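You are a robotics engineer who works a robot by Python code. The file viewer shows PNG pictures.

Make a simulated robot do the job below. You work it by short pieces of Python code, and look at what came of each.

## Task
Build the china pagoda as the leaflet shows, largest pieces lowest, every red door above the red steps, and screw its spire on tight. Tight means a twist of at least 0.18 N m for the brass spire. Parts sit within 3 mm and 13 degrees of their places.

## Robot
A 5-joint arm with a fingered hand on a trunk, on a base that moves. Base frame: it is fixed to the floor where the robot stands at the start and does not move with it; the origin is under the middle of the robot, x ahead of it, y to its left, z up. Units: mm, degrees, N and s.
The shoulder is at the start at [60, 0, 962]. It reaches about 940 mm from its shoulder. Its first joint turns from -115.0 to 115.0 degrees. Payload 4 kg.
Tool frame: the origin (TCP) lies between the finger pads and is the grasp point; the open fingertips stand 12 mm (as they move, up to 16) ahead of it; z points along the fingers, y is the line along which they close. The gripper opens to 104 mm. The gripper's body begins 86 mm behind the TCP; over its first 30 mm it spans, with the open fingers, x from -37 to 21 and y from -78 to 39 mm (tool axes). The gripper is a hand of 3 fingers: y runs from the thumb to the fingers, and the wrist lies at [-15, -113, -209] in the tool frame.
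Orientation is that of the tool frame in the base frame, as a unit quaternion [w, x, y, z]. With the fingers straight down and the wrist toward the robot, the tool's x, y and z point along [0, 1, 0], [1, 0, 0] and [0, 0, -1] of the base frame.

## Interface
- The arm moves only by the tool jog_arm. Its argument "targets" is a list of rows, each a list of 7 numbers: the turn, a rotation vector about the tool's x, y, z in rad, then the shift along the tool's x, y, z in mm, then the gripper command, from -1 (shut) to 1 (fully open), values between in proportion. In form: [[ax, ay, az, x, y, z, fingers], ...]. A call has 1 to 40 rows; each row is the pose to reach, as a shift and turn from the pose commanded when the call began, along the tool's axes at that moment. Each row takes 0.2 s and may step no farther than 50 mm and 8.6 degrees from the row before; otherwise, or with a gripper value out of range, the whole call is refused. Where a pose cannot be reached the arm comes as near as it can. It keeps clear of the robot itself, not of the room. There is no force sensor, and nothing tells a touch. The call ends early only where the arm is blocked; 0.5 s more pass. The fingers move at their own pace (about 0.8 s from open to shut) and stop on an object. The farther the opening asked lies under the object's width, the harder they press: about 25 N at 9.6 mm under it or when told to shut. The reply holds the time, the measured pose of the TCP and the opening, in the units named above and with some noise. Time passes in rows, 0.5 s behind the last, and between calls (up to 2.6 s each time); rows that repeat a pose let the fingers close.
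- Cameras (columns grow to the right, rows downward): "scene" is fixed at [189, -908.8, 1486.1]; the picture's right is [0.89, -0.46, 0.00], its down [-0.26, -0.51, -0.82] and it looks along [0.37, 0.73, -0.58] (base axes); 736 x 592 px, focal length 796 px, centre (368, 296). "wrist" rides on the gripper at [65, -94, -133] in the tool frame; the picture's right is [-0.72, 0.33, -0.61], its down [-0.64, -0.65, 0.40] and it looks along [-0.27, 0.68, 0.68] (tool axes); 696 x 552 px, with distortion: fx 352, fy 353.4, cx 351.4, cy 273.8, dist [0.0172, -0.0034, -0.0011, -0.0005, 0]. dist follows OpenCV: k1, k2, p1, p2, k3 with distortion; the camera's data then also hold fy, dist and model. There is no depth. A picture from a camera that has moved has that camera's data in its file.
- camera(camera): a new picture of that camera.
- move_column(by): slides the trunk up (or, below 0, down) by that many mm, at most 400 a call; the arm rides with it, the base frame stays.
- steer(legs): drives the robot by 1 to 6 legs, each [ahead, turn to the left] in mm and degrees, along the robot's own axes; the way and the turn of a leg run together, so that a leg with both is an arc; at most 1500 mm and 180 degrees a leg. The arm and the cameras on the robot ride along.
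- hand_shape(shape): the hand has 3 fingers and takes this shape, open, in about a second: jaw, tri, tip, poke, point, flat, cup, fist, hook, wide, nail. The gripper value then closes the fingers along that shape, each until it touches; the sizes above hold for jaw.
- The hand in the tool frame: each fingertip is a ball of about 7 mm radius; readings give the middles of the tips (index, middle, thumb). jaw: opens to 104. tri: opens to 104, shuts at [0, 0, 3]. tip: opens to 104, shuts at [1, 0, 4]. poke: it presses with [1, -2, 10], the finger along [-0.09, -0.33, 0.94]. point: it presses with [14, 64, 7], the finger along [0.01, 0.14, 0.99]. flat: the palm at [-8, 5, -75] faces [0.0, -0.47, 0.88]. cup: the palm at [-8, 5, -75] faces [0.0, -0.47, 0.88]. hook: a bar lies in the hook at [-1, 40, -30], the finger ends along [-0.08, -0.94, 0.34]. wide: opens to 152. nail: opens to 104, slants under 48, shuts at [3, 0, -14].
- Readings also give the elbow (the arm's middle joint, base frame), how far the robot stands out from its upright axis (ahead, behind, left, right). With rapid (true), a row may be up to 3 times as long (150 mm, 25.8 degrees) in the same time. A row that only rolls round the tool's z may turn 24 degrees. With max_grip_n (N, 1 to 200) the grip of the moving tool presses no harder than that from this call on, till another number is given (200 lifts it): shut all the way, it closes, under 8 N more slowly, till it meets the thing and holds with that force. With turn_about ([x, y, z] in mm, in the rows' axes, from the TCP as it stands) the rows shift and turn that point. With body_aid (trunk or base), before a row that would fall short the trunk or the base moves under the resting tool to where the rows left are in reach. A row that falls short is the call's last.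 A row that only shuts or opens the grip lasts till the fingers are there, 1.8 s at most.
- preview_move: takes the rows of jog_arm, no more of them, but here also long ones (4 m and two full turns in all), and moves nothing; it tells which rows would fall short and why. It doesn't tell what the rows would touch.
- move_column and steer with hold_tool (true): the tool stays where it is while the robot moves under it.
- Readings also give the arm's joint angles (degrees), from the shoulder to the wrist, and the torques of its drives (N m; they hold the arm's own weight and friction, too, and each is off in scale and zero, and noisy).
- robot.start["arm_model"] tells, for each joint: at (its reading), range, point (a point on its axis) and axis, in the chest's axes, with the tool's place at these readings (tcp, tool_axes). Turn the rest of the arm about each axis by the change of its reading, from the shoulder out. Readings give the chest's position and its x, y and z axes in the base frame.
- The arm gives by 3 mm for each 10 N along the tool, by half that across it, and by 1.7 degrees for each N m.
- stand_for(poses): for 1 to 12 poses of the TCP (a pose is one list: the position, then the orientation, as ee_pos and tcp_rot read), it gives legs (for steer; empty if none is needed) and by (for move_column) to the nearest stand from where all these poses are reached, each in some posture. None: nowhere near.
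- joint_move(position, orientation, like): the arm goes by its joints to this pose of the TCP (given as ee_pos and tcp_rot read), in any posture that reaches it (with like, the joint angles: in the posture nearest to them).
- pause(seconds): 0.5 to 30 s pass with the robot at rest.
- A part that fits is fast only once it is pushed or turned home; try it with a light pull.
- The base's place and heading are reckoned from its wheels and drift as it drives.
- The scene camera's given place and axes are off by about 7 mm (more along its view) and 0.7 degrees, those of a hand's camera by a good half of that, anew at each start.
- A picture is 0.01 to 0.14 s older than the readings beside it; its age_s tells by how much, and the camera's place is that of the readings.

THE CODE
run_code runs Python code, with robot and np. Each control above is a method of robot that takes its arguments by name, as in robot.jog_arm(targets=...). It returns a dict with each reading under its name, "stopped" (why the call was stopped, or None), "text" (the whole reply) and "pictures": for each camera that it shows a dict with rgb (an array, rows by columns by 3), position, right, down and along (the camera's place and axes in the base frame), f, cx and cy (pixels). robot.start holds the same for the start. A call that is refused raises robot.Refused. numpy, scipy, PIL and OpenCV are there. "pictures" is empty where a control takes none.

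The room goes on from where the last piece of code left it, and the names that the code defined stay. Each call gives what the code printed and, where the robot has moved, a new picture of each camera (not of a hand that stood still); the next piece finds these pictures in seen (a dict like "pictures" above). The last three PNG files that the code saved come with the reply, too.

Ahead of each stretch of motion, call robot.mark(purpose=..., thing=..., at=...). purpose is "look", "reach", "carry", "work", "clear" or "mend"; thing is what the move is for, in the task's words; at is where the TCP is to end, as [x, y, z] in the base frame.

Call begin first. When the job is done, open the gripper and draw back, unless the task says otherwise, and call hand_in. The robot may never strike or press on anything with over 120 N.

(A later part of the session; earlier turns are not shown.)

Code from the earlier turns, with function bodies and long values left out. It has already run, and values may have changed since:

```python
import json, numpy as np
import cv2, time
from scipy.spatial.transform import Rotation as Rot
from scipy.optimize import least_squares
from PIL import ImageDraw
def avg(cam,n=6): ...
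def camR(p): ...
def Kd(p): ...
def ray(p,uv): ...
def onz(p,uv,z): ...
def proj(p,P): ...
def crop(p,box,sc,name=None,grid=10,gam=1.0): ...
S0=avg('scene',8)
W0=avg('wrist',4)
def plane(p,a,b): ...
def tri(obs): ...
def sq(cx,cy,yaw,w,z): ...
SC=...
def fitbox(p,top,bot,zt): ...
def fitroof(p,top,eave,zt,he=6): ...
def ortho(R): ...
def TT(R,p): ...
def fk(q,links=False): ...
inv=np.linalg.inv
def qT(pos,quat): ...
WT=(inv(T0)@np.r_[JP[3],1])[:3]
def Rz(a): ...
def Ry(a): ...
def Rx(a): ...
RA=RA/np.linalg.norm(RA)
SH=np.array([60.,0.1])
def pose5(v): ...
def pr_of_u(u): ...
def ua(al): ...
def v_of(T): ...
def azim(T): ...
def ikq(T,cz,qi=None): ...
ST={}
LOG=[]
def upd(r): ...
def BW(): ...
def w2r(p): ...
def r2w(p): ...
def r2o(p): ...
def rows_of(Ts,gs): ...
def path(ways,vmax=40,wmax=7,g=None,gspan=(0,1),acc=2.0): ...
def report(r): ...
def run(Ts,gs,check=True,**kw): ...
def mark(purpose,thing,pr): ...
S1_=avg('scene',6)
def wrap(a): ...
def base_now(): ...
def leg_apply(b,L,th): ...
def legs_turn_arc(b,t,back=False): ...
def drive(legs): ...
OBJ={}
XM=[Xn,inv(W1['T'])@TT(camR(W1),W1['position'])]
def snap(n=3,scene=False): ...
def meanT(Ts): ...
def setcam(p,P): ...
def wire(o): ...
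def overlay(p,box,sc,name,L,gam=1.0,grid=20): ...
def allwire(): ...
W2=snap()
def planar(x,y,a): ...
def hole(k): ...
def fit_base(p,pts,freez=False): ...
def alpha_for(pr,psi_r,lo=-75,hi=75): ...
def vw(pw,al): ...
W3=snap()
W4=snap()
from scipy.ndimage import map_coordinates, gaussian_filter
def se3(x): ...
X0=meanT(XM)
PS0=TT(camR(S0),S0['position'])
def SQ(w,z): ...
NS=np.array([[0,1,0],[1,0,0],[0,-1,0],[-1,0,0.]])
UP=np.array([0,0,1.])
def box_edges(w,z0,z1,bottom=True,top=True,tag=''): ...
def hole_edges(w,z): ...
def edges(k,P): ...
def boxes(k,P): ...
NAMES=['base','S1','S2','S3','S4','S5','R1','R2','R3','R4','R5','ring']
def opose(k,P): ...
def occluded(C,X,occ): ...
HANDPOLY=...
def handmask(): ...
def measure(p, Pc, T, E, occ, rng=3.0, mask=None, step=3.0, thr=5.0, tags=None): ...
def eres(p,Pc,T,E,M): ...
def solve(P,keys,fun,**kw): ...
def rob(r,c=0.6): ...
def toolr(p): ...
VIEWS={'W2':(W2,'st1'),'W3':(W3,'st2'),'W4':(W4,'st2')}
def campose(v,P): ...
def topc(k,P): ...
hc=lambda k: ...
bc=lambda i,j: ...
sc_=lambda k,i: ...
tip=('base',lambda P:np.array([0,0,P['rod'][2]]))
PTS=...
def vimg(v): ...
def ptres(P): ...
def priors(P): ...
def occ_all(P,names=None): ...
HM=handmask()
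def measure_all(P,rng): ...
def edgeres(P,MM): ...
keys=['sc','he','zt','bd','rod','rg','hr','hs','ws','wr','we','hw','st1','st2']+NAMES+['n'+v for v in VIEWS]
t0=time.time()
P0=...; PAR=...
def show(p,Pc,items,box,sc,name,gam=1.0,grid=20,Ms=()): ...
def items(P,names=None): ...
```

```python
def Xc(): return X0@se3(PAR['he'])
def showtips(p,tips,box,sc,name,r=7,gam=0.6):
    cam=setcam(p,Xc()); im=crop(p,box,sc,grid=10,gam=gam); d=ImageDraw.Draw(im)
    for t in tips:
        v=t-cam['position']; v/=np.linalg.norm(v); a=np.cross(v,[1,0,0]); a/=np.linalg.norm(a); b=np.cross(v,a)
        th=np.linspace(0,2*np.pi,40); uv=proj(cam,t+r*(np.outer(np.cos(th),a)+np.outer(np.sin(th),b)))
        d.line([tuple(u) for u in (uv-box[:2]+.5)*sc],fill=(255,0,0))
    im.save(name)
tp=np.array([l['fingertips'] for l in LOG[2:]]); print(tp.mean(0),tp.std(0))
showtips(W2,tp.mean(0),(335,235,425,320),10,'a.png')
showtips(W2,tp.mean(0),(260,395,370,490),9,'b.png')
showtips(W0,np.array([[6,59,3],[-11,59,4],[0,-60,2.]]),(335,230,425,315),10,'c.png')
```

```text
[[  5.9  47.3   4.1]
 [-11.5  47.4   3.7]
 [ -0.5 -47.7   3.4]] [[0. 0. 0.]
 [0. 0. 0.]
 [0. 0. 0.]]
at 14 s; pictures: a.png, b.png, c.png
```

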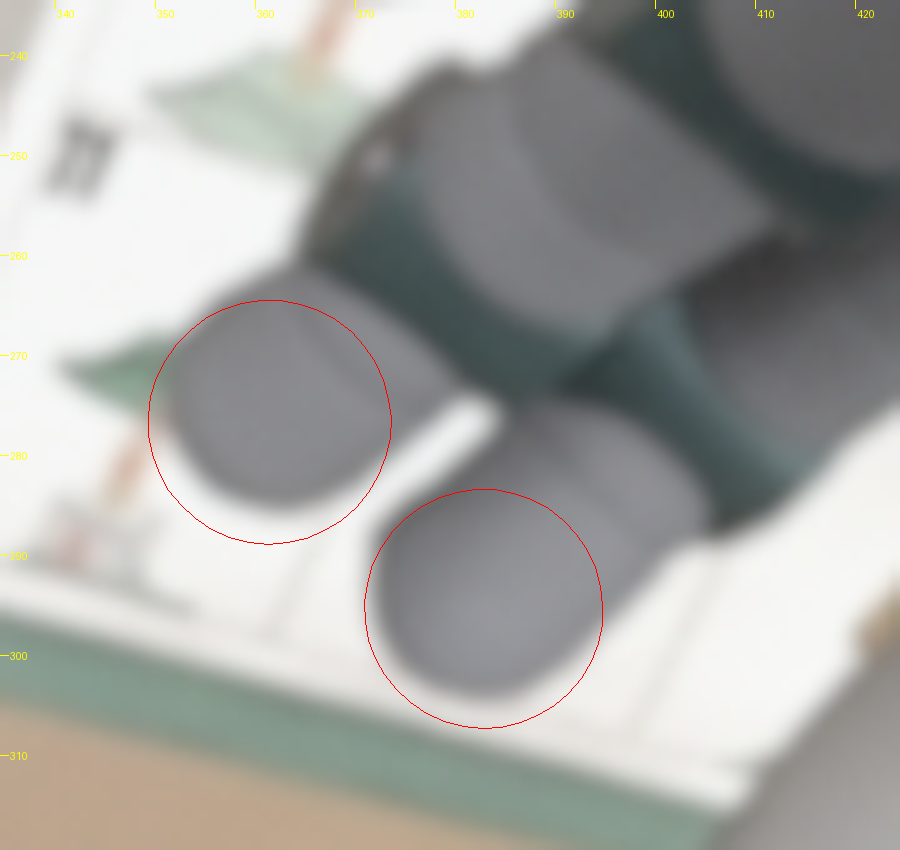

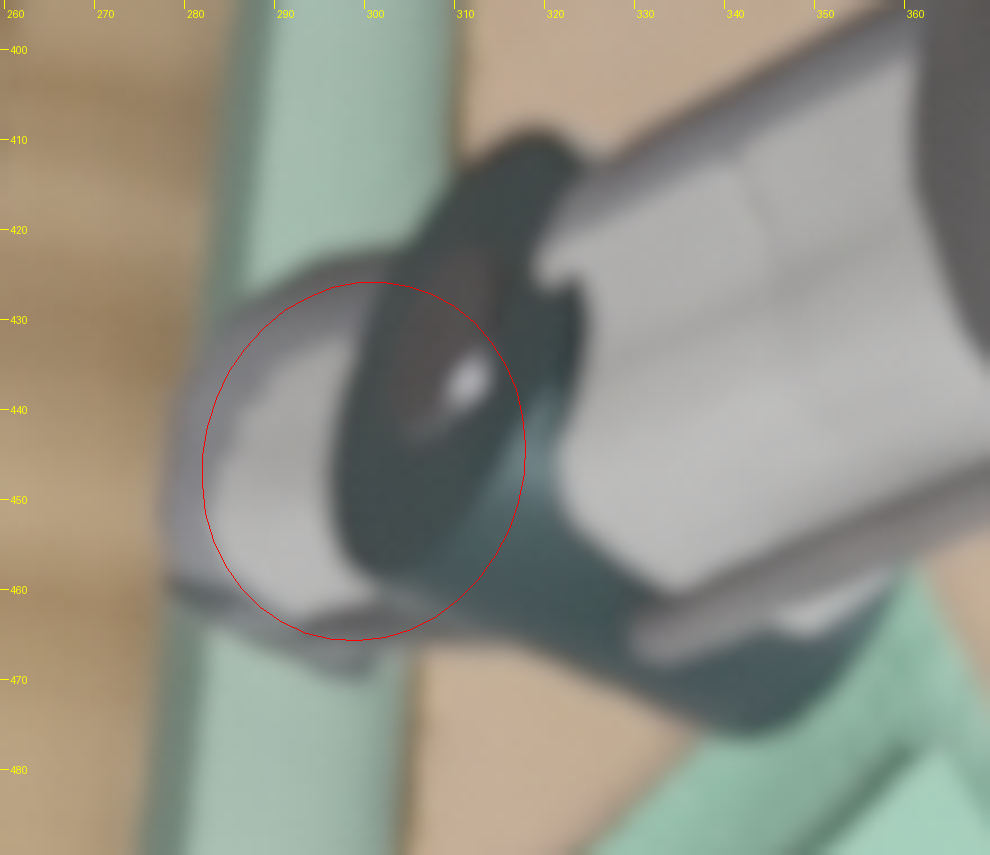

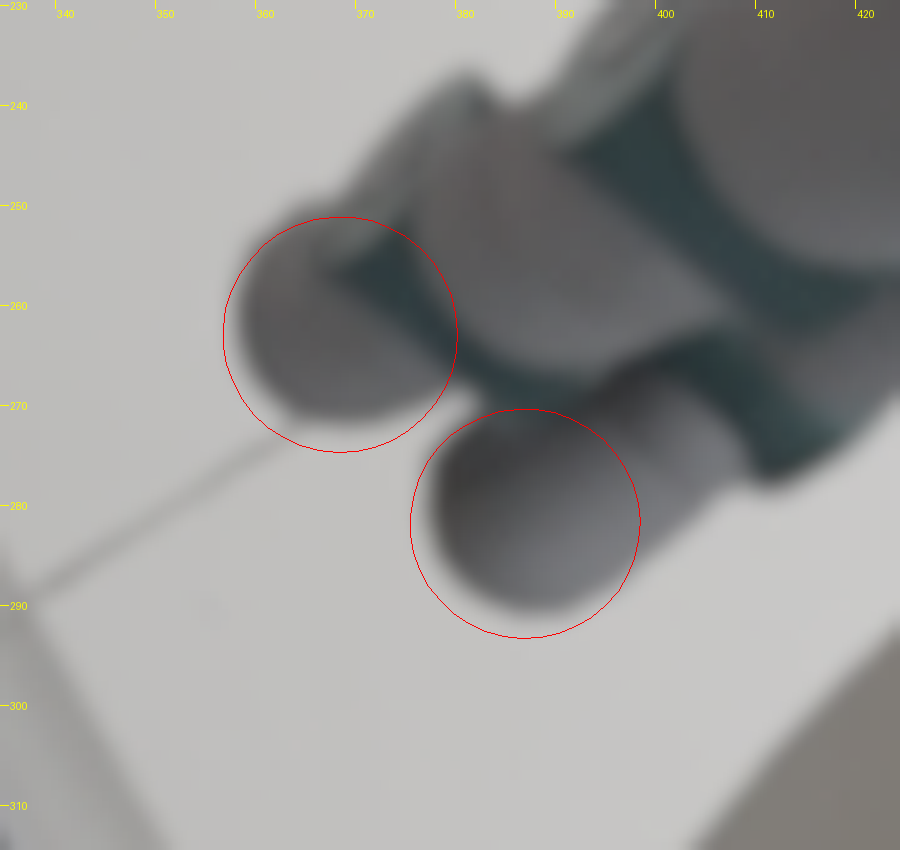

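```python
def edges(k,P):
    if k=='base':
        b=P['bd']; return box_edges(b[0],0,b[1],bottom=False)+box_edges(b[2],b[1],b[3],bottom=False)+box_edges(P['rod'][0],b[3]+P.get('stack',[0])[0]+5,P['rod'][1]-3,False,False,'r')
    if k=='ring': return hole_edges(P['hw'][0]+1,P['rg'][0])
    i=int(k[1])-1
    if k[0]=='S': return box_edges(P['ws'][i],2.4,P['hs'][0],bottom=True)+hole_edges(P['hw'][0],P['hs'][0])
    h,e0,e1=P['hr']; E=hole_edges(P['hw'][0],h); T=SQ(P['wr'][i],h); V=SQ(P['we'][i],0)
    for a in range(4):
        E.append((T[a],T[(a+1)%4],UP,NS[a],'t')); ts=np.linspace(0,1,5)
        pts=[V[a]+(V[(a+1)%4]-V[a])*t+UP*(e0+e1*(2*t-1)**2) for t in ts]
        E+=[(pts[m],pts[m+1],UP*.85+NS[a]*.5,UP*.85+NS[a]*.5,'e') for m in range(4)]
    return E
PAR['zt']=PAR['zt']-2.4; PAR['hs']=PAR['hs']+2.4; PAR['hr']=PAR['hr']+[2.4,2.4,0]; PAR['bd']=PAR['bd']+[0,2.4,0,2.4]; PAR['rod']=PAR['rod']+[0,2.4,2.4]; PAR['rg']=PAR['rg']+2.4; PAR['ring'][2]=-15
TIPOBS=[((5.9,47.3,4.1),(362.3,274.2)),((-11.5,47.4,3.7),(383,293)),((5.7,57.8,2.7),(369.2,260.8)),((-11.8,58.9,4.8),(388.3,280))]
def tipres(P): return (proj(setcam(W2,X0@se3(P['he'])),[a for a,b in TIPOBS])-[b for a,b in TIPOBS]).ravel()
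MM=measure_all(PAR,1.5); P0=dict(PAR)
PAR,r=solve(PAR,keys,lambda P:np.r_[rob(edgeres(P,MM))/.8,ptres(P)/1.0,tipres(P)/.8,priors(P),np.concatenate([(P[k]-P0[k])/5 for k in keys if k[0]!='n' and k not in('sc','he')])],max_nfev=8)
for k in keys: print(k,PAR[k])
print(tipres(PAR))
cov=np.linalg.inv(r.jac.T@r.jac); print('sd',np.sqrt(np.diag(cov))[:13])
ST['D']=planar(*PAR['st2'])@inv(ST['B'])
print('cmd vs tool',(toolr(W4)@se3(PAR['nW4']))[:3,3]-ST['cmd'][:3,3], (toolr(W3)@se3(PAR['nW3']))[:3,3]-W3['cmd'][:3,3])
```

```text
sc [ 1.07 -6.87 13.98 -0.15 -0.07  0.57]
he [-1.95  1.02  3.31  0.16  0.1  -0.22]
zt [831.31]
bd [140.3   17.96  99.99  30.11]
rod [  9.7  275.12 296.22]
rg [14.95]
hr [18.75  1.93  3.53]
hs [25.47]
ws [58.8  52.64 46.77 40.65 34.75]
wr [54.02 48.06 41.67 35.92 30.01]
we [92.38 86.44 80.32 74.84 68.  ]
hw [10.14]
st1 [ 40.91 291.08  59.71]
st2 [ 39.99 289.74  53.72]
base [ 632.26 -180.6   -19.53]
S1 [ 499.98 -170.11   -1.32]
S2 [601.35 -24.29 -14.15]
S3 [ 770.   -328.88  -17.87]
S4 [ 771.67 -260.58  -18.89]
S5 [ 765.47 -403.4   -23.16]
R1 [736.59  24.32 -26.52]
R2 [ 518.77 -340.05  -10.9 ]
R3 [548.43  80.95 -55.87]
R4 [505.34 -88.97  -2.21]
R5 [ 778.79 -138.67  -24.8 ]
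ring [639.9   47.79 -12.97]
nW2 [ 0.03  0.01 -0.16 -0.02  0.   -0.01]
nW3 [ 0.14 -0.21  0.25  0.02  0.1  -0.01]
nW4 [-0.09  0.29 -0.05 -0.02 -0.13 -0.01]
[-0.14 -0.45  0.59 -0.47  0.14  0.66 -0.61  0.57]
sd [2.76 1.73 2.48 0.06 0.14 0.11 0.43 0.37 1.85 0.08 0.11 0.12 1.58]
cmd vs tool [1.13 0.54 1.56] [-1.53  2.76  0.63]
at 14 s; pictures: none, as the robot has not moved
```

```python
def grasp_v(c,psi,ztcp,e2off=1.5,e1off=0.):
    e1=np.array([np.cos(np.radians(psi)),np.sin(np.radians(psi))]); e2=np.array([-e1[1],e1[0]])
    pw=np.r_[np.array(c[:2])-e2*e2off-e1*e1off,ztcp]; pr=w2r(pw); al=alpha_for(pr,psi-base_now()[2])
    return np.r_[pr,pr_of_u(ua(al))],al
def gw(w): return w/52.-1
v,al=grasp_v(PAR['S1'],PAR['S1'][2]-90,PAR['zt'][0]+19.5); print(v,al,ikq(pose5(v),ST['cz']))
v[:3]-=[0.6,1.0,0.8]
mark('reach','largest storey',v[:3])
Ts,gs=path([v+[0,0,30,0,0],v],vmax=18,g=gw(71),gspan=(0,0.5)); run(Ts,gs)
W5=snap()
def camW(p,P=None): return BW()@toolr(p)@Xc()
show(W5,camW(W5),items(PAR),(150,200,520,552),3.5,'a.png')
```

```text
[ -99.35 -641.69  850.81   40.29   50.29] 35.92604561551598 (array([107.13,  31.37, 103.1 ,  -4.17,  50.28]), np.float64(0.00017279639071056296))
t 15.9 stop None tcpW [ 498.47 -171.98  851.5 ] err [-1.02 -0.32  1.49] [-0.18  0.07  0.01] w 70.2 q [107.2  31.5 102.8  -4.1  50.3] cz 962.8
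at 16 s; pictures: scene, wrist, a.png
```

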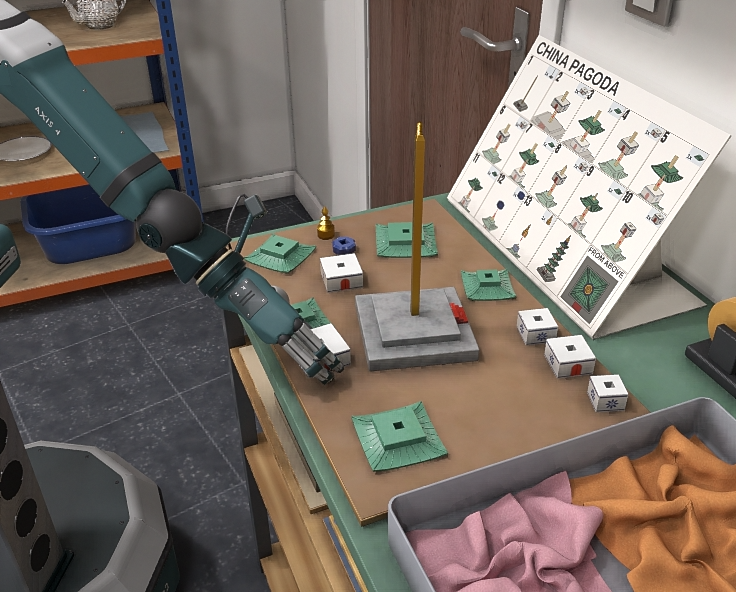

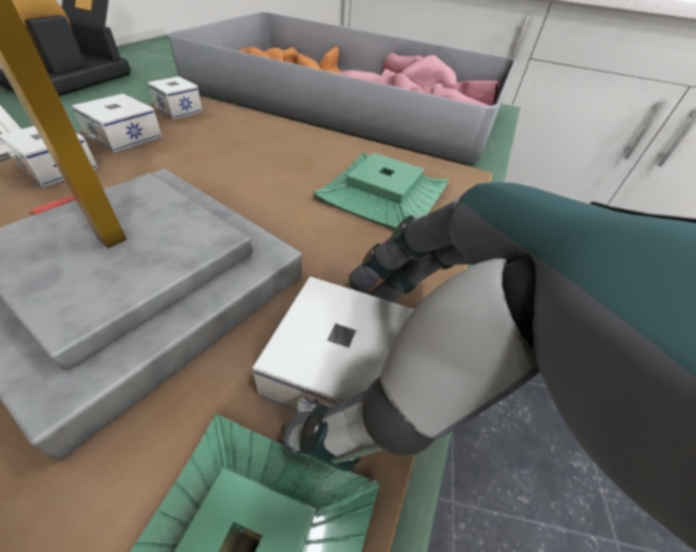

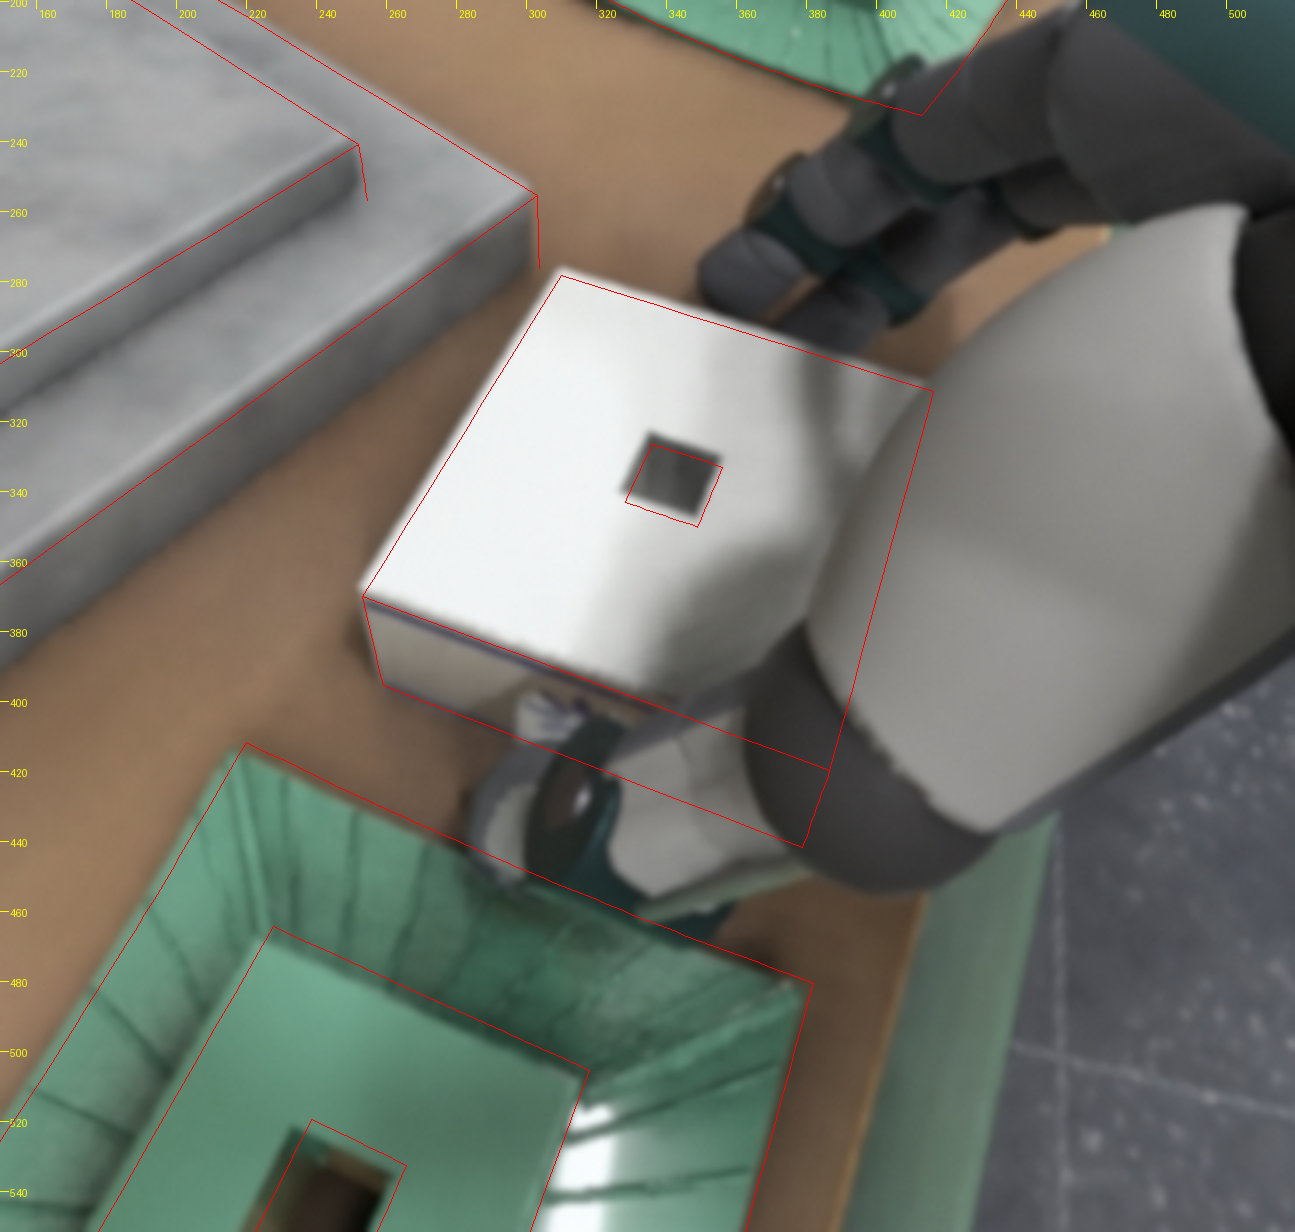

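```python
VIEWS['W5']=(W5,'st2'); PAR['nW5']=np.zeros(6); keys.append('nW5')
for rng in(4,1.5):
    MM=measure_all(PAR,rng); P0=dict(PAR)
    PAR,r=solve(PAR,keys,lambda P:np.r_[rob(edgeres(P,MM),.6 if rng<2 else 1.)/.8,ptres(P)/1.0,tipres(P)/.8,priors(P),np.concatenate([(P[k]-P0[k])/5 for k in keys if k[0]!='n' and k not in('sc','he')])],max_nfev=6)
for k in keys: print(k,PAR[k])
print(tipres(PAR)); cov=np.linalg.inv(r.jac.T@r.jac); print('sd',np.sqrt(np.diag(cov))[:13])
ST['D']=planar(*PAR['st2'])@inv(ST['B'])
Tw=campose('W5',PAR)@inv(Xc()); print('tool',Tw[:3,3],'tips',W5['tips']@Tw[:3,:3].T+Tw[:3,3])
show(W5,campose('W5',PAR),items(PAR),(150,200,520,552),3.5,'a.png',Ms=[M for (v,k),M in MM.items() if v=='W5'])
```

```text
sc [ 0.77 -7.81 16.3  -0.16 -0.06  0.61]
he [-1.81  1.15  2.78  0.18  0.06 -0.26]
zt [833.67]
bd [139.64  17.83  99.51  29.94]
rod [  9.75 275.14 294.82]
rg [14.88]
hr [18.58  1.73  3.56]
hs [25.32]
ws [58.43 52.41 46.56 40.23 34.6 ]
wr [53.77 48.09 41.49 35.47 29.91]
we [91.99 86.13 79.99 74.12 67.67]
hw [10.4]
st1 [ 40.78 288.41  59.62]
st2 [ 40.17 288.    53.65]
base [ 631.18 -181.92  -19.6 ]
S1 [ 499.63 -171.45   -1.32]
S2 [600.55 -26.16 -14.2 ]
S3 [ 768.23 -329.5   -17.89]
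S4 [ 769.84 -261.66  -18.45]
S5 [ 763.65 -403.71  -23.12]
R1 [735.27  22.11 -26.57]
R2 [ 518.27 -340.32  -10.93]
R3 [547.95  78.67 -55.91]
R4 [505.14 -89.35  -2.12]
R5 [ 777.11 -140.24  -24.73]
ring [639.05  45.49  -8.47]
nW2 [ 0.02  0.   -0.12 -0.05  0.02 -0.02]
nW3 [ 0.07  0.02  0.09 -0.01  0.09  0.02]
nW4 [ 0.38  0.26 -0.27 -0.02 -0.08 -0.02]
nW5 [-0.53 -0.23  0.28  0.04 -0.05 -0.01]
[-0.19 -0.51  0.48 -0.55  0.09  0.65 -0.71  0.53]
sd [2.74 1.64 2.25 0.05 0.14 0.11 0.4  0.34 1.84 0.06 0.1  0.11 1.46]
tool [ 497.76 -173.96  851.07] tips [[ 503.89 -216.93  851.18]
 [ 490.2  -216.29  841.97]
 [ 500.92 -130.73  848.55]]
at 16 s; pictures: a.png
```

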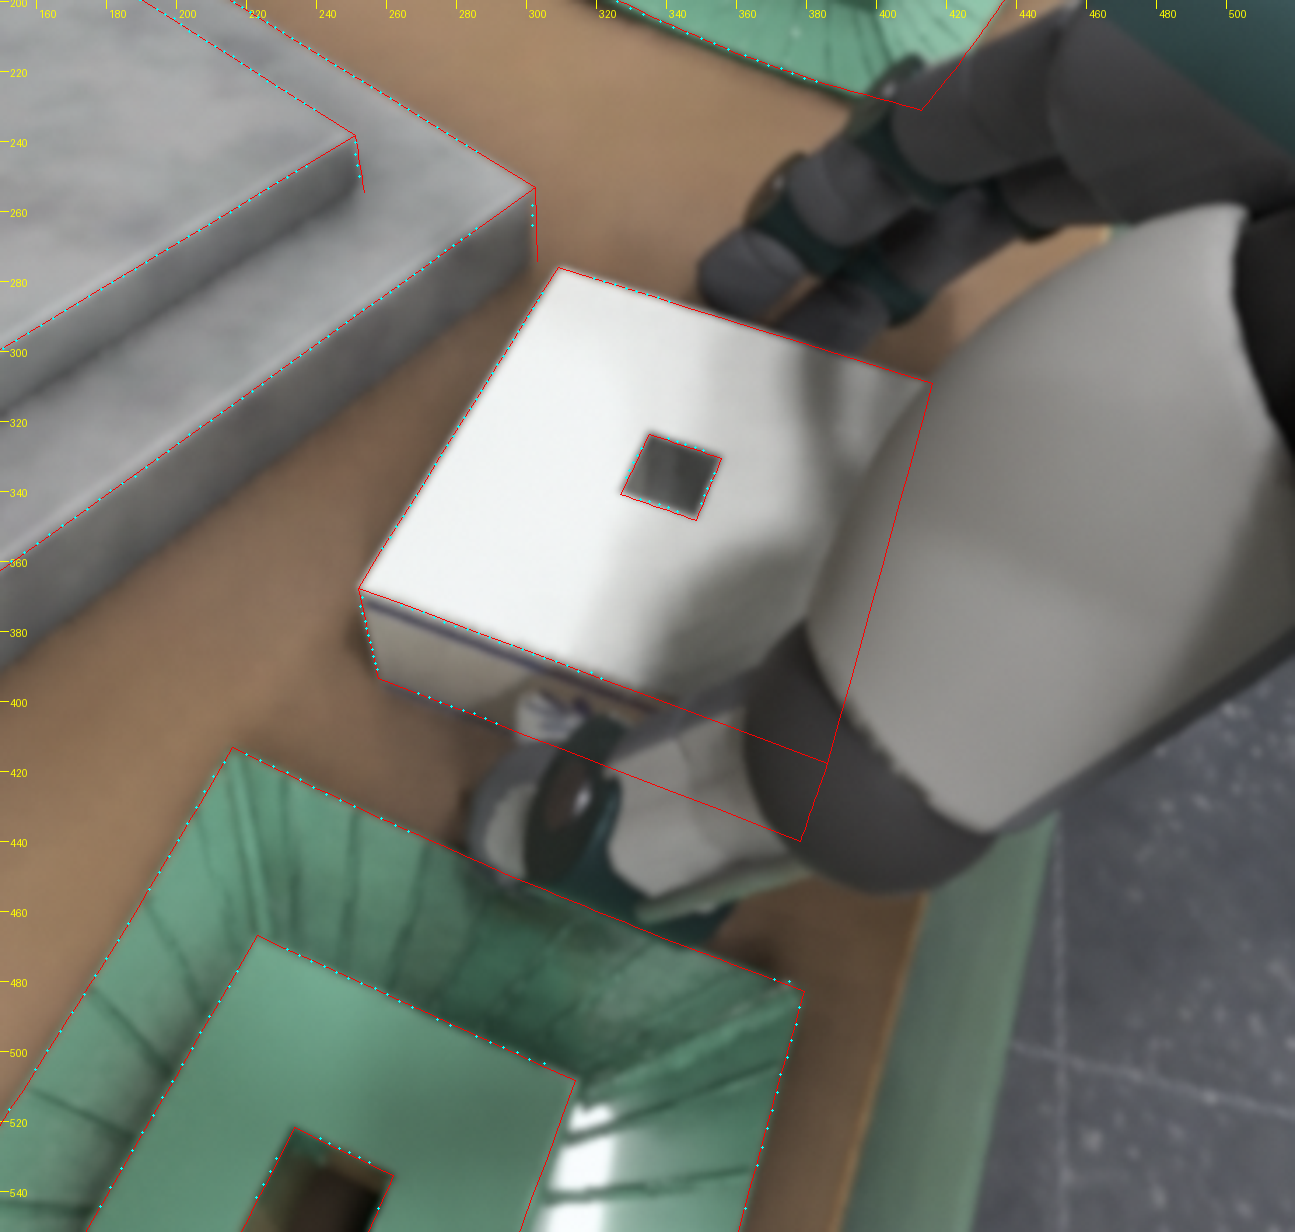

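```python
def shift_v(dw): 
    v=v_of(ST['cmd']); v[:3]+=BW()[:3,:3].T@np.array(dw,float); return v
T=pose5(shift_v([0.3,2.0,1.0]))
r=run([T,T],[gw(66),-1],max_grip_n=10)
print(r['text'])
W6=snap()
show(W6,camW(W6),items(PAR),(200,230,480,500),4.5,'a.png')
```

```text
t 17.1 stop None tcpW [ 498.88 -172.27  851.5 ] err [-0.65 -0.52  0.49] [-0.15  0.07  0.15] w 55.6 q [107.1  31.1 103.2  -4.1  50.4] cz 962.7
t: 17.1
ee_pos: [496.7, -158.0, 851.5]
tcp_rot: [-0.001, 0.951, 0.004, 0.309]
width: 55.6
shape: jaw
fingertips: [[6.3, 33.6, 5.5], [-11.7, 33.5, 4.9], [-0.3, -36.0, 3.6]]
joint angles: [107.1, 31.1, 0.0, 103.2, 0.0, -4.1, 50.4]
joint torques: [0.08, -17.9, 1.37, -6.85, -0.17, -0.88, 0.02]
elbow: [184.1, 170.9, 1231.9]
joints allow a turn about the tool's z of: [0.0, 0.0]
trunk travel left (down, up): [-475.0, 515.0]
robot x, y, heading: [22.5, 284.0, 55.9]
stands out: [286.0, 286.0, 326.0, 678.0]
chest position: [22.5, 286.3, 962.7]
chest axes: [[0.5648, 0.8252, 0.0], [-0.8252, 0.5648, 0.0], [0.0, 0.0, 1.0]]
at 17 s; pictures: scene, wrist, a.png
```

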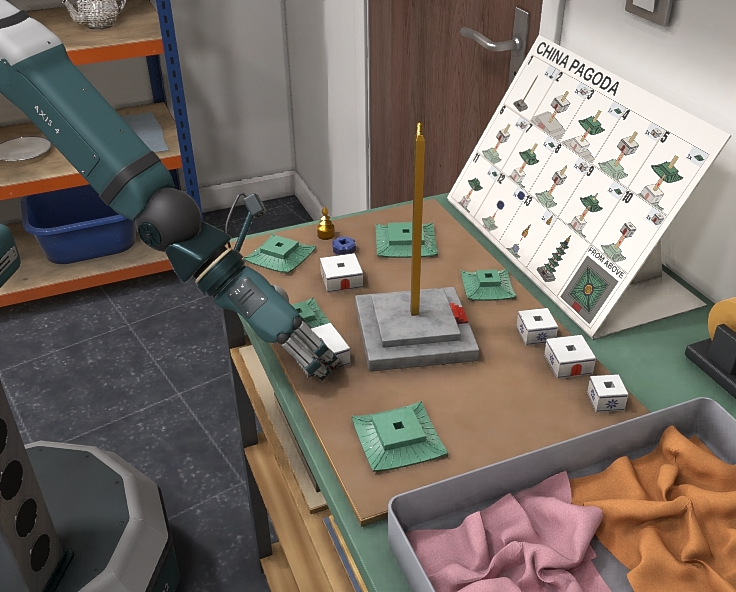

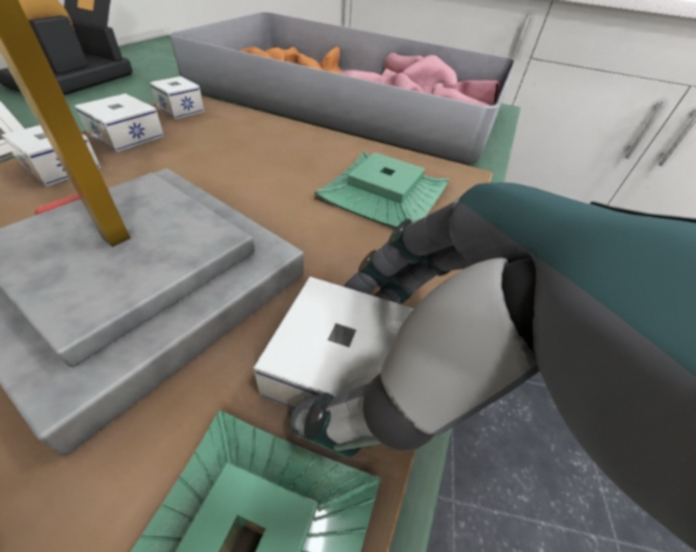

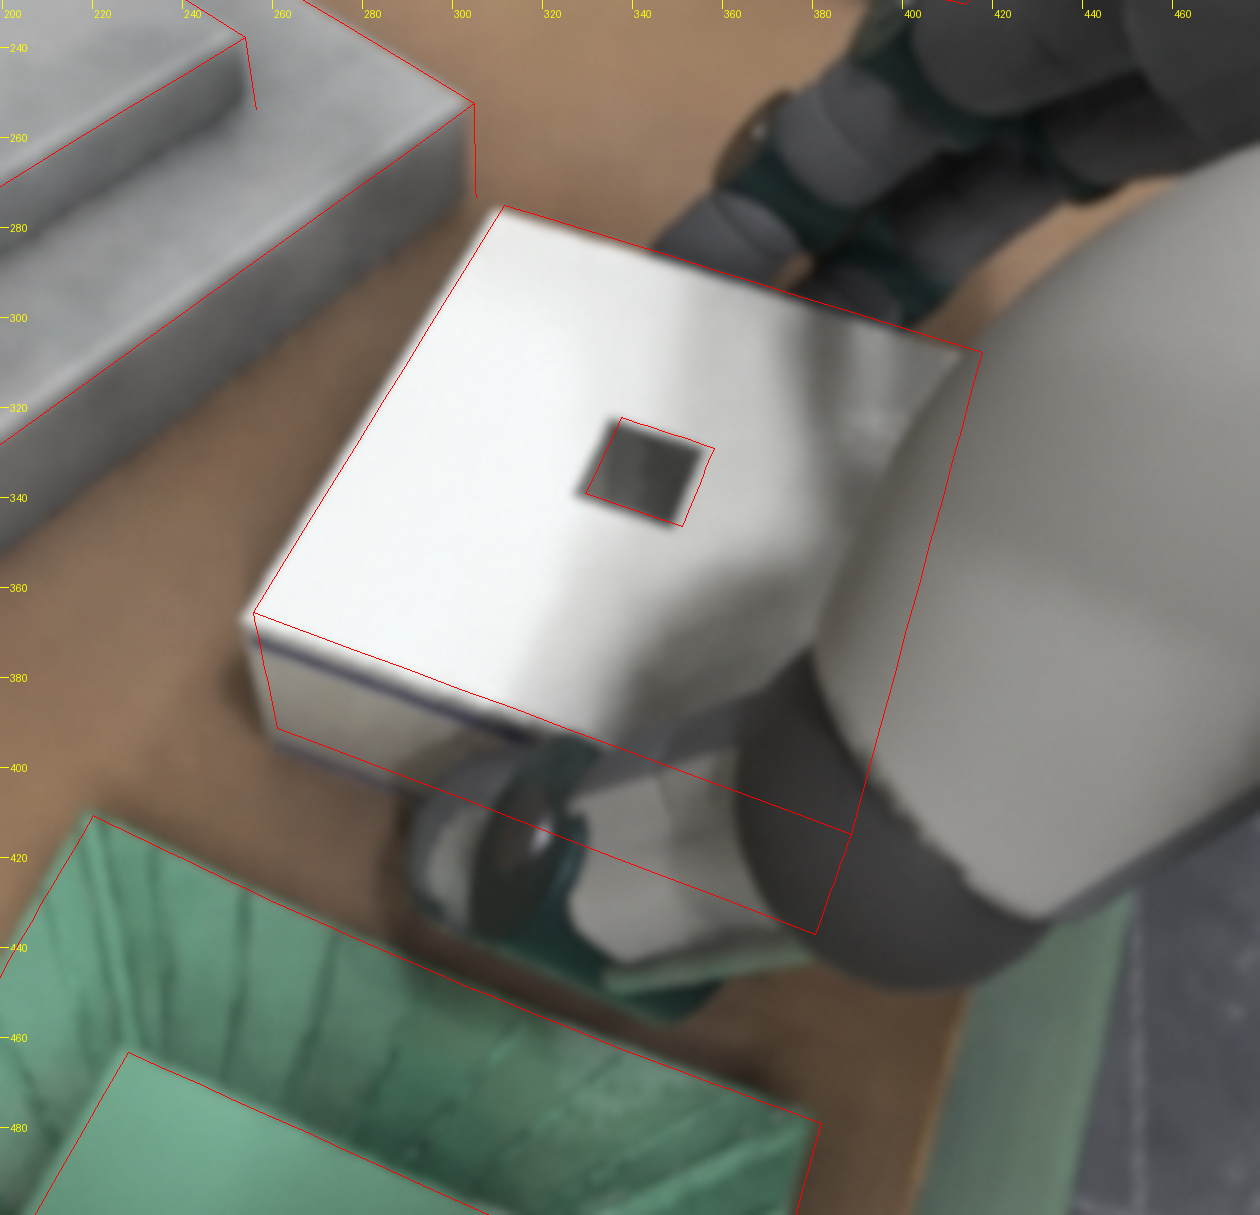

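```python
SCAM=setcam(S0,campose('S',PAR))
TE=onz(SCAM,[(209,242.5),(372,575)],PAR['zt'][0]-6); print(TE)
te_dir=(TE[0]-TE[1])[:2]; te_dir/=np.linalg.norm(te_dir); te_n=np.array([te_dir[1],-te_dir[0]])
def edge_dist(b):
    d=np.array(b[:2])-TE[0][:2]; s_=d@te_dir
    return -d@te_n if s_<0 else np.linalg.norm(d) if d@te_n<0 else s_
print(np.degrees(np.arctan2(te_dir[1],te_dir[0])),edge_dist([0,0]),edge_dist(base_now()))
def stand_line(c,psi,al,hd,clear=405,e2off=1.5):
    # base (x,y,hd) from which the closing line has yaw psi at lean al over point c
    e1=np.array([np.cos(np.radians(psi)),np.sin(np.radians(psi)),0]); e2=np.array([-e1[1],e1[0],0]); a=np.radians(al)
    R=np.array([np.cos(a)*e2+np.sin(a)*UP,e1,np.sin(a)*e2-np.cos(a)*UP]).T
    w=(R@WT+np.r_[c[:2],0]-e2*e2off)[:2]; rr=(R@RA)[:2]; rr/=np.linalg.norm(rr)
    h=np.array([np.cos(np.radians(hd)),np.sin(np.radians(hd))])
    ts=np.arange(150,900,1.); ds=np.array([edge_dist(w-rr*t-60*h) for t in ts]); t=ts[np.argmax(ds>=clear)]
    b=w-rr*t-60*h
    return np.r_[b,hd],t,hd-np.degrees(np.arctan2(rr[1],rr[0]))
AL=35.93
bt,t,j1=stand_line(PAR['base'],PAR['base'][2],AL,87.5); print(bt,t,j1)
def carry_v(bt,al,short=75,z=1172,side=0):
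    p=(inv(planar(*bt))@np.r_[PAR['base'][:2],z,1])[:3]; d=p[:2]-SH; d/=np.linalg.norm(d); p[:2]+=-short*d+side*np.array([-d[1],d[0]])
    return np.r_[p,pr_of_u(ua(al))]
vc=carry_v(bt,AL); print(vc,r2w(vc))
v0=v_of(ST['cmd'])
robot.mark(purpose='carry',thing='largest storey',at=[631,-182,882])
mid=v0+(vc-v0)*0.35; mid[2]=1040
Ts,gs=path([v0+[0,0,50,0,0],mid,vc],vmax=35); run(Ts,gs)
W7=snap()
```

```text
[[ 466.75  174.05  827.67]
 [ 410.69 -481.5   827.67]]
85.11188453039874 450.2202337436839 441.5405235499917
[   3.07 -488.77   87.5 ] 498.0 69.19071798261581
[ 303.4  -545.63 1172.     40.29   50.29] [ 659.45  208.96 1172.  ]
t 21.1 stop None tcpW [ 656.61  208.56 1173.1 ] err [-2.06  2.13  1.1 ] [ 0.21 -0.23  0.01] w 48.0 q [69.5  5.3 84.5 40.7 50.1] cz 962.7
at 21 s; pictures: scene, wrist
```

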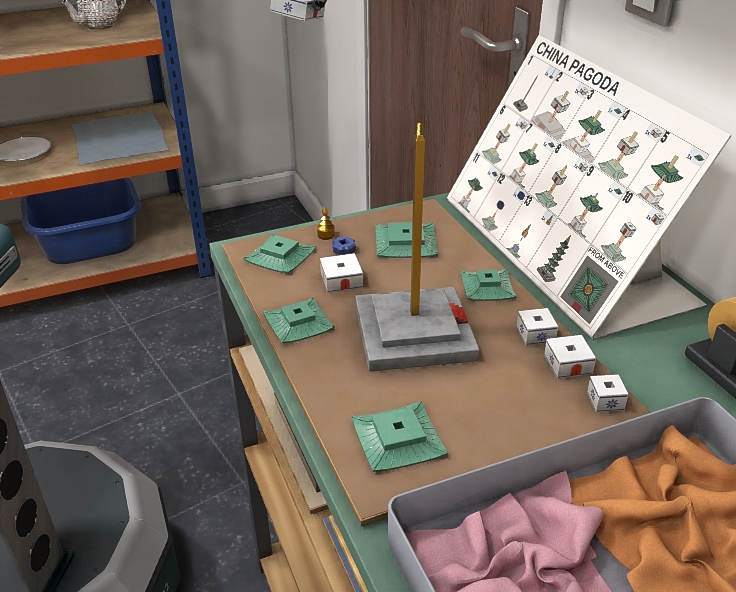

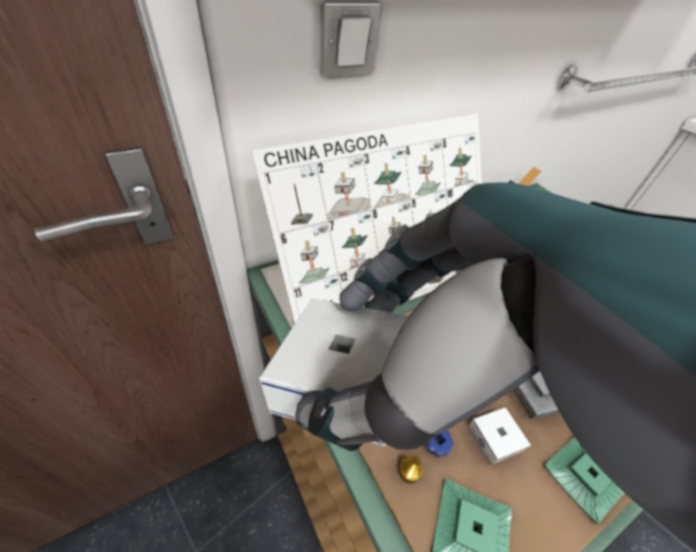

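```python
print(ST['r']['text'])
crop(W7,(230,230,460,480),5,'a.png',grid=10,gam=0.8)
def held_fit(p,k,T,pts=None,rngs=(4,2,1.5),tags=None,mask=None,prior=None):
    E=edges(k,PAR); X=Xc()
    if pts:
        r=least_squares(lambda d:(proj(setcam(p,X),np.array([a for a,b in pts])@(T@se3(d))[:3,:3].T+(T@se3(d))[:3,3])-[b for a,b in pts]).ravel(),np.zeros(6)); T=T@se3(r.x); print('pt res',r.fun)
    M=None
    for rng in rngs:
        M=measure(p,X,T,E,[(T,boxes(k,PAR))],rng=rng,mask=mask,step=1.5,tags=tags)
        r=least_squares(lambda d:np.r_[rob(eres(p,X,T@se3(d),E,M),.5)/.5,d/(prior if prior is not None else 20)],np.zeros(6)); T=T@se3(r.x)
    return T,M
Tw6=BW()@toolr(W6)
H6=inv(Tw6)@opose('S1',PAR); print(H6)
```

```text
t: 21.1
ee_pos: [641.3, 228.0, 1173.1]
tcp_rot: [-0.102, 0.899, 0.312, 0.289]
width: 48.0
shape: jaw
fingertips: [[6.1, 28.0, 3.4], [-11.7, 33.5, 4.9], [-0.3, -33.0, 3.3]]
joint angles: [69.5, 5.3, 0.0, 84.5, 0.0, 40.7, 50.1]
joint torques: [-0.58, -12.81, 1.31, -8.8, -0.15, -1.03, 0.07]
elbow: [122.3, 318.4, 1296.6]
joints allow a turn about the tool's z of: [0.0, 0.0]
trunk travel left (down, up): [-475.0, 515.0]
robot x, y, heading: [22.5, 284.0, 55.9]
stands out: [327.0, 286.0, 326.0, 602.0]
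chest position: [22.6, 286.3, 962.7]
chest axes: [[0.5648, 0.8252, 0.0], [-0.8252, 0.5648, 0.0001], [0.0001, 0.0, 1.0]]
[[ 0.81 -0.    0.59 -9.88]
 [-0.   -1.    0.   -0.81]
 [ 0.59 -0.   -0.81 15.26]
 [ 0.    0.    0.    1.  ]]
at 21 s; pictures: a.png
```

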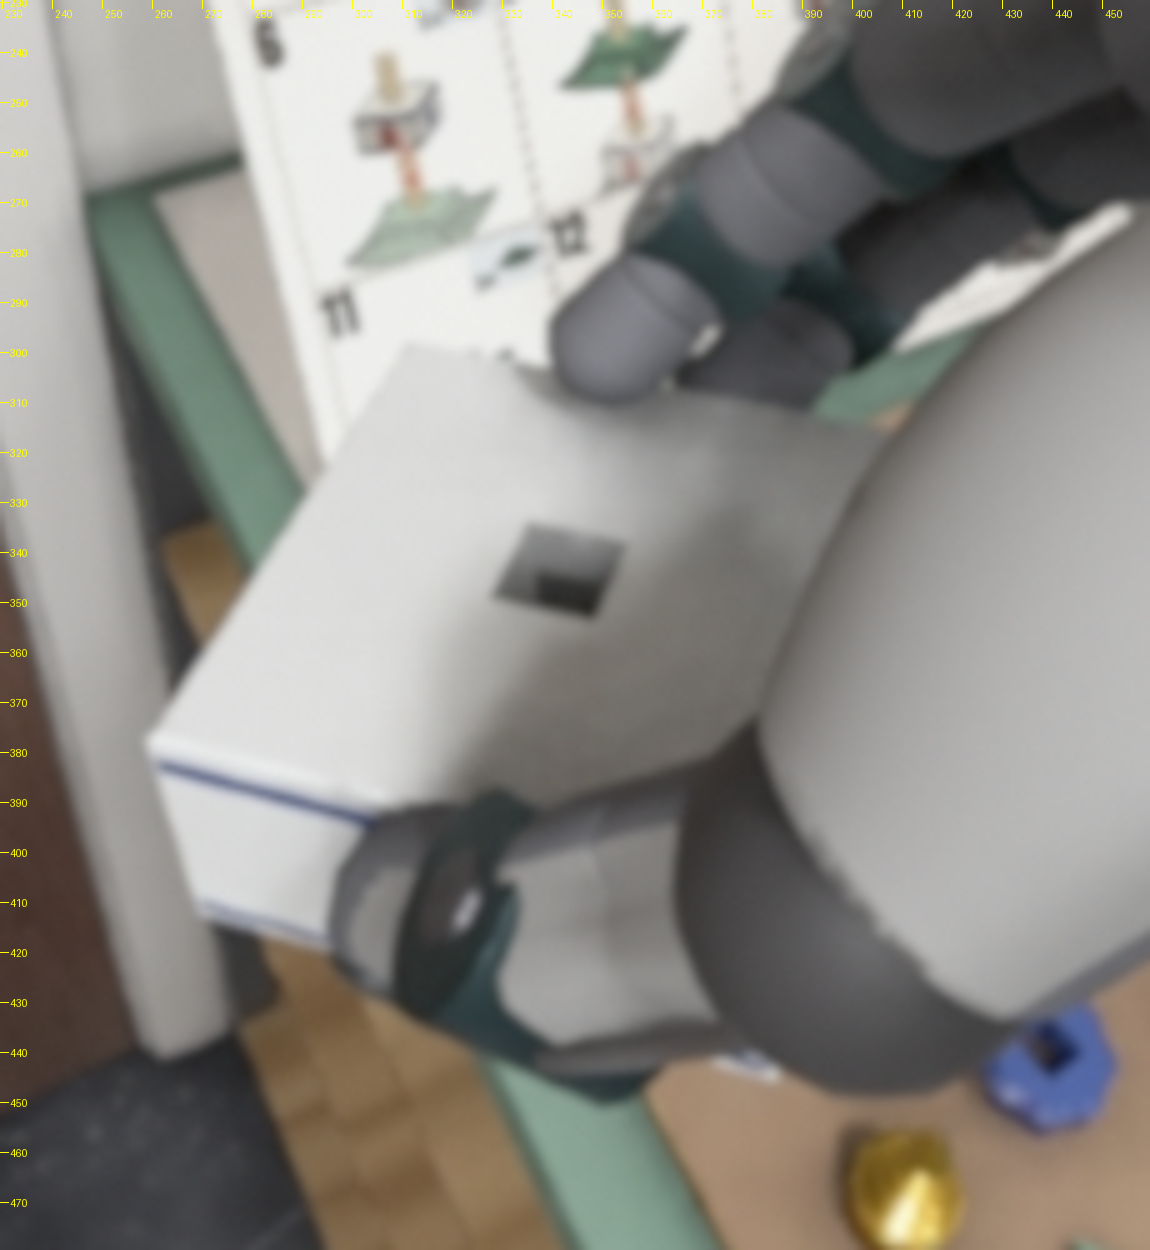

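```python
w=PAR['ws'][0]; h=PAR['hs'][0]; Tq=SQ(w,h); Hq=SQ(10.5,h); Bq=SQ(w,2.4)
pts=[(Tq[2],(311,298)),(Tq[1],(258.3,378)),(Bq[1],(269,409)),(Hq[2],(335.3,334)),(Hq[3],(355,337.7)),(Hq[0],(348.5,353.3)),(Hq[1],(327.7,348.7)),(Bq[0],(386,443))]
def polymask(*polys):
    m=np.zeros((552,696),np.uint8)
    for q in polys: cv2.fillPoly(m,[np.array(q,np.int32)],1)
    return m>0
mk=polymask([(696,200),(450,190),(330,290),(336,314),(366,314),(404,310),(375,370),(330,382),(292,392),(292,430),(350,455),(372,436),(420,455),(696,552)])
H7,M=held_fit(W7,'S1',H6,pts,rngs=(2,1.5),mask=mk)
print(H7); Rw=(BW()@toolr(W7)@H7)[:3,:3]; print('tilt',np.degrees(np.arccos(Rw[2,2])), np.degrees(Rot.from_matrix((inv(H6)@H7)[:3,:3]).as_rotvec()),(inv(H6)@H7)[:3,3])
for H,p in((H6,W6),(H7,W7)):
    Hi=inv(H); print(p['tips']@Hi[:3,:3].T+Hi[:3,3])
show(W7,Xc(),[(H7,edges('S1',PAR))],(230,230,460,480),5,'a.png',Ms=[M])
for l in LOG[-4:]: print(l['joint torques'],l['joint angles'])
```

```text
pt res [ 0.55 -0.28 -0.42 -0.04 -0.5   0.08  0.16  0.09  0.3   0.22 -0.23  0.3  -0.09  0.59  0.33 -0.9 ]
[[  0.68   0.07   0.73 -18.08]
 [ -0.02  -0.99   0.11  -2.9 ]
 [  0.74  -0.09  -0.67  19.72]
 [  0.     0.     0.     1.  ]]
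tilt 13.384487518347795 [ 6.38 11.45  0.49] [-4.01  2.09 -8.43]
[[  7.25 -34.43  17.42]
 [ -7.66 -34.29   7.32]
 [  0.99  35.19  15.05]]
[[  3.66 -27.64  32.06]
 [ -7.4  -34.41  18.6 ]
 [  0.63  32.57  20.76]]
[0.58, -17.29, 1.48, -7.34, -0.12, -0.86, -0.05] [107.6, 25.3, 0.0, 97.5, 0.0, 8.6, 48.1]
[-0.32, -16.64, 1.27, -6.69, -0.13, -0.68, -0.04] [107.2, 31.5, 0.0, 102.8, 0.0, -4.1, 50.3]
[0.08, -17.9, 1.37, -6.85, -0.17, -0.88, 0.02] [107.1, 31.1, 0.0, 103.2, 0.0, -4.1, 50.4]
[-0.58, -12.81, 1.31, -8.8, -0.15, -1.03, 0.07] [69.5, 5.3, 0.0, 84.5, 0.0, 40.7, 50.1]
at 21 s; pictures: a.png
```

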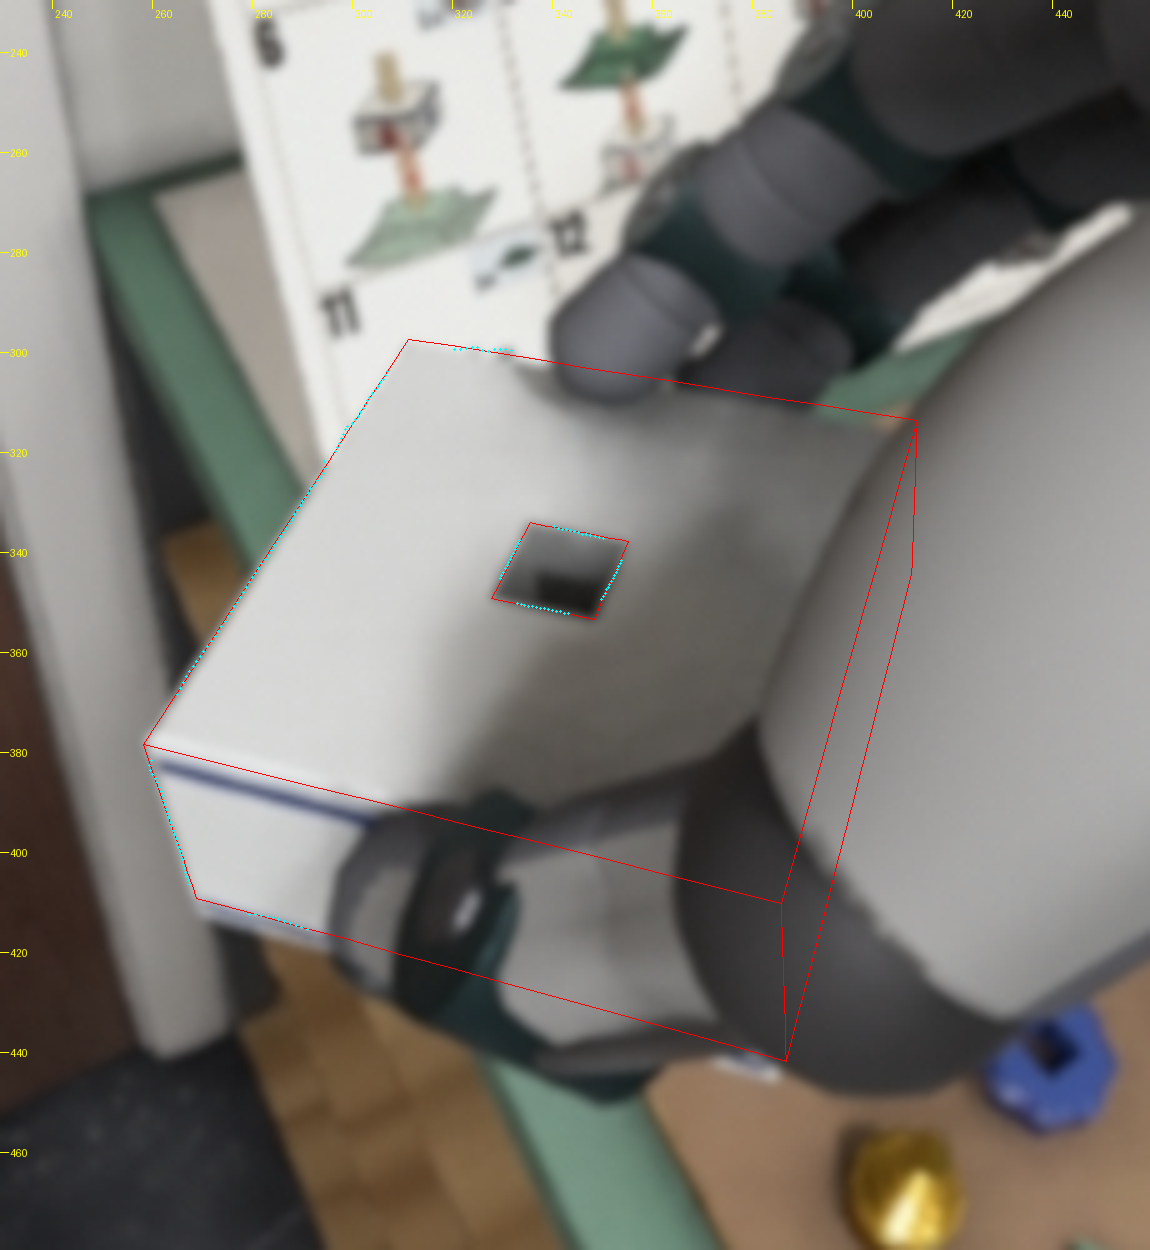

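```python
def v_for_piece(H,pw):
    # 5-DOF pose that holds the piece (pose H in the tool) upright with its bottom centre at pw
    u=H[:3,2]; pr=w2r(pw); v=np.r_[pr,pr_of_u(u)]
    for i in range(6):
        T=pose5(v); v[:3]+=pr-(T@H)[:3,3]
    return v
def yaw_of(T): return np.degrees(np.arctan2(T[1,0],T[0,0]))
zt=PAR['zt'][0]
v=v_for_piece(H7,[499,-176,zt+12]); print(v,yaw_of(BW()@pose5(v)@H7),ikq(pose5(v),ST['cz']))
mark('mend','largest storey',v[:3])
v0=v_of(ST['cmd']); mid=v0+(v-v0)*0.8; mid[2]=945
Ts,gs=path([mid,v],vmax=46); print(len(Ts)); r=run(Ts,gs,max_grip_n=20); print(r['fingertips'],r['joint torques'])
W8=snap()
show(W8,Xc(),[(H7,edges('S1',PAR))],(200,230,480,500),4.5,'a.png')
```

```text
[-102.96 -642.46  872.47   28.04   56.19] -4.422035224738718 (array([107.49,  29.98, 110.27, -22.21,  56.18]), np.float64(0.0002985604725578508))
14
t 24.4 stop None tcpW [ 496.35 -175.98  873.2 ] err [-0.38  0.03  0.73] [-0.08  0.04 -0.01] w 45.4 q [107.5  29.7 110.4 -22.2  56.4] cz 962.7
[[6.1, 28.0, 3.4], [-11.3, 33.9, 4.9], [-0.3, -33.0, 3.3]] [0.5, -17.91, 1.19, -6.96, -0.17, -1.17, -0.02]
at 24 s; pictures: scene, wrist, a.png
```

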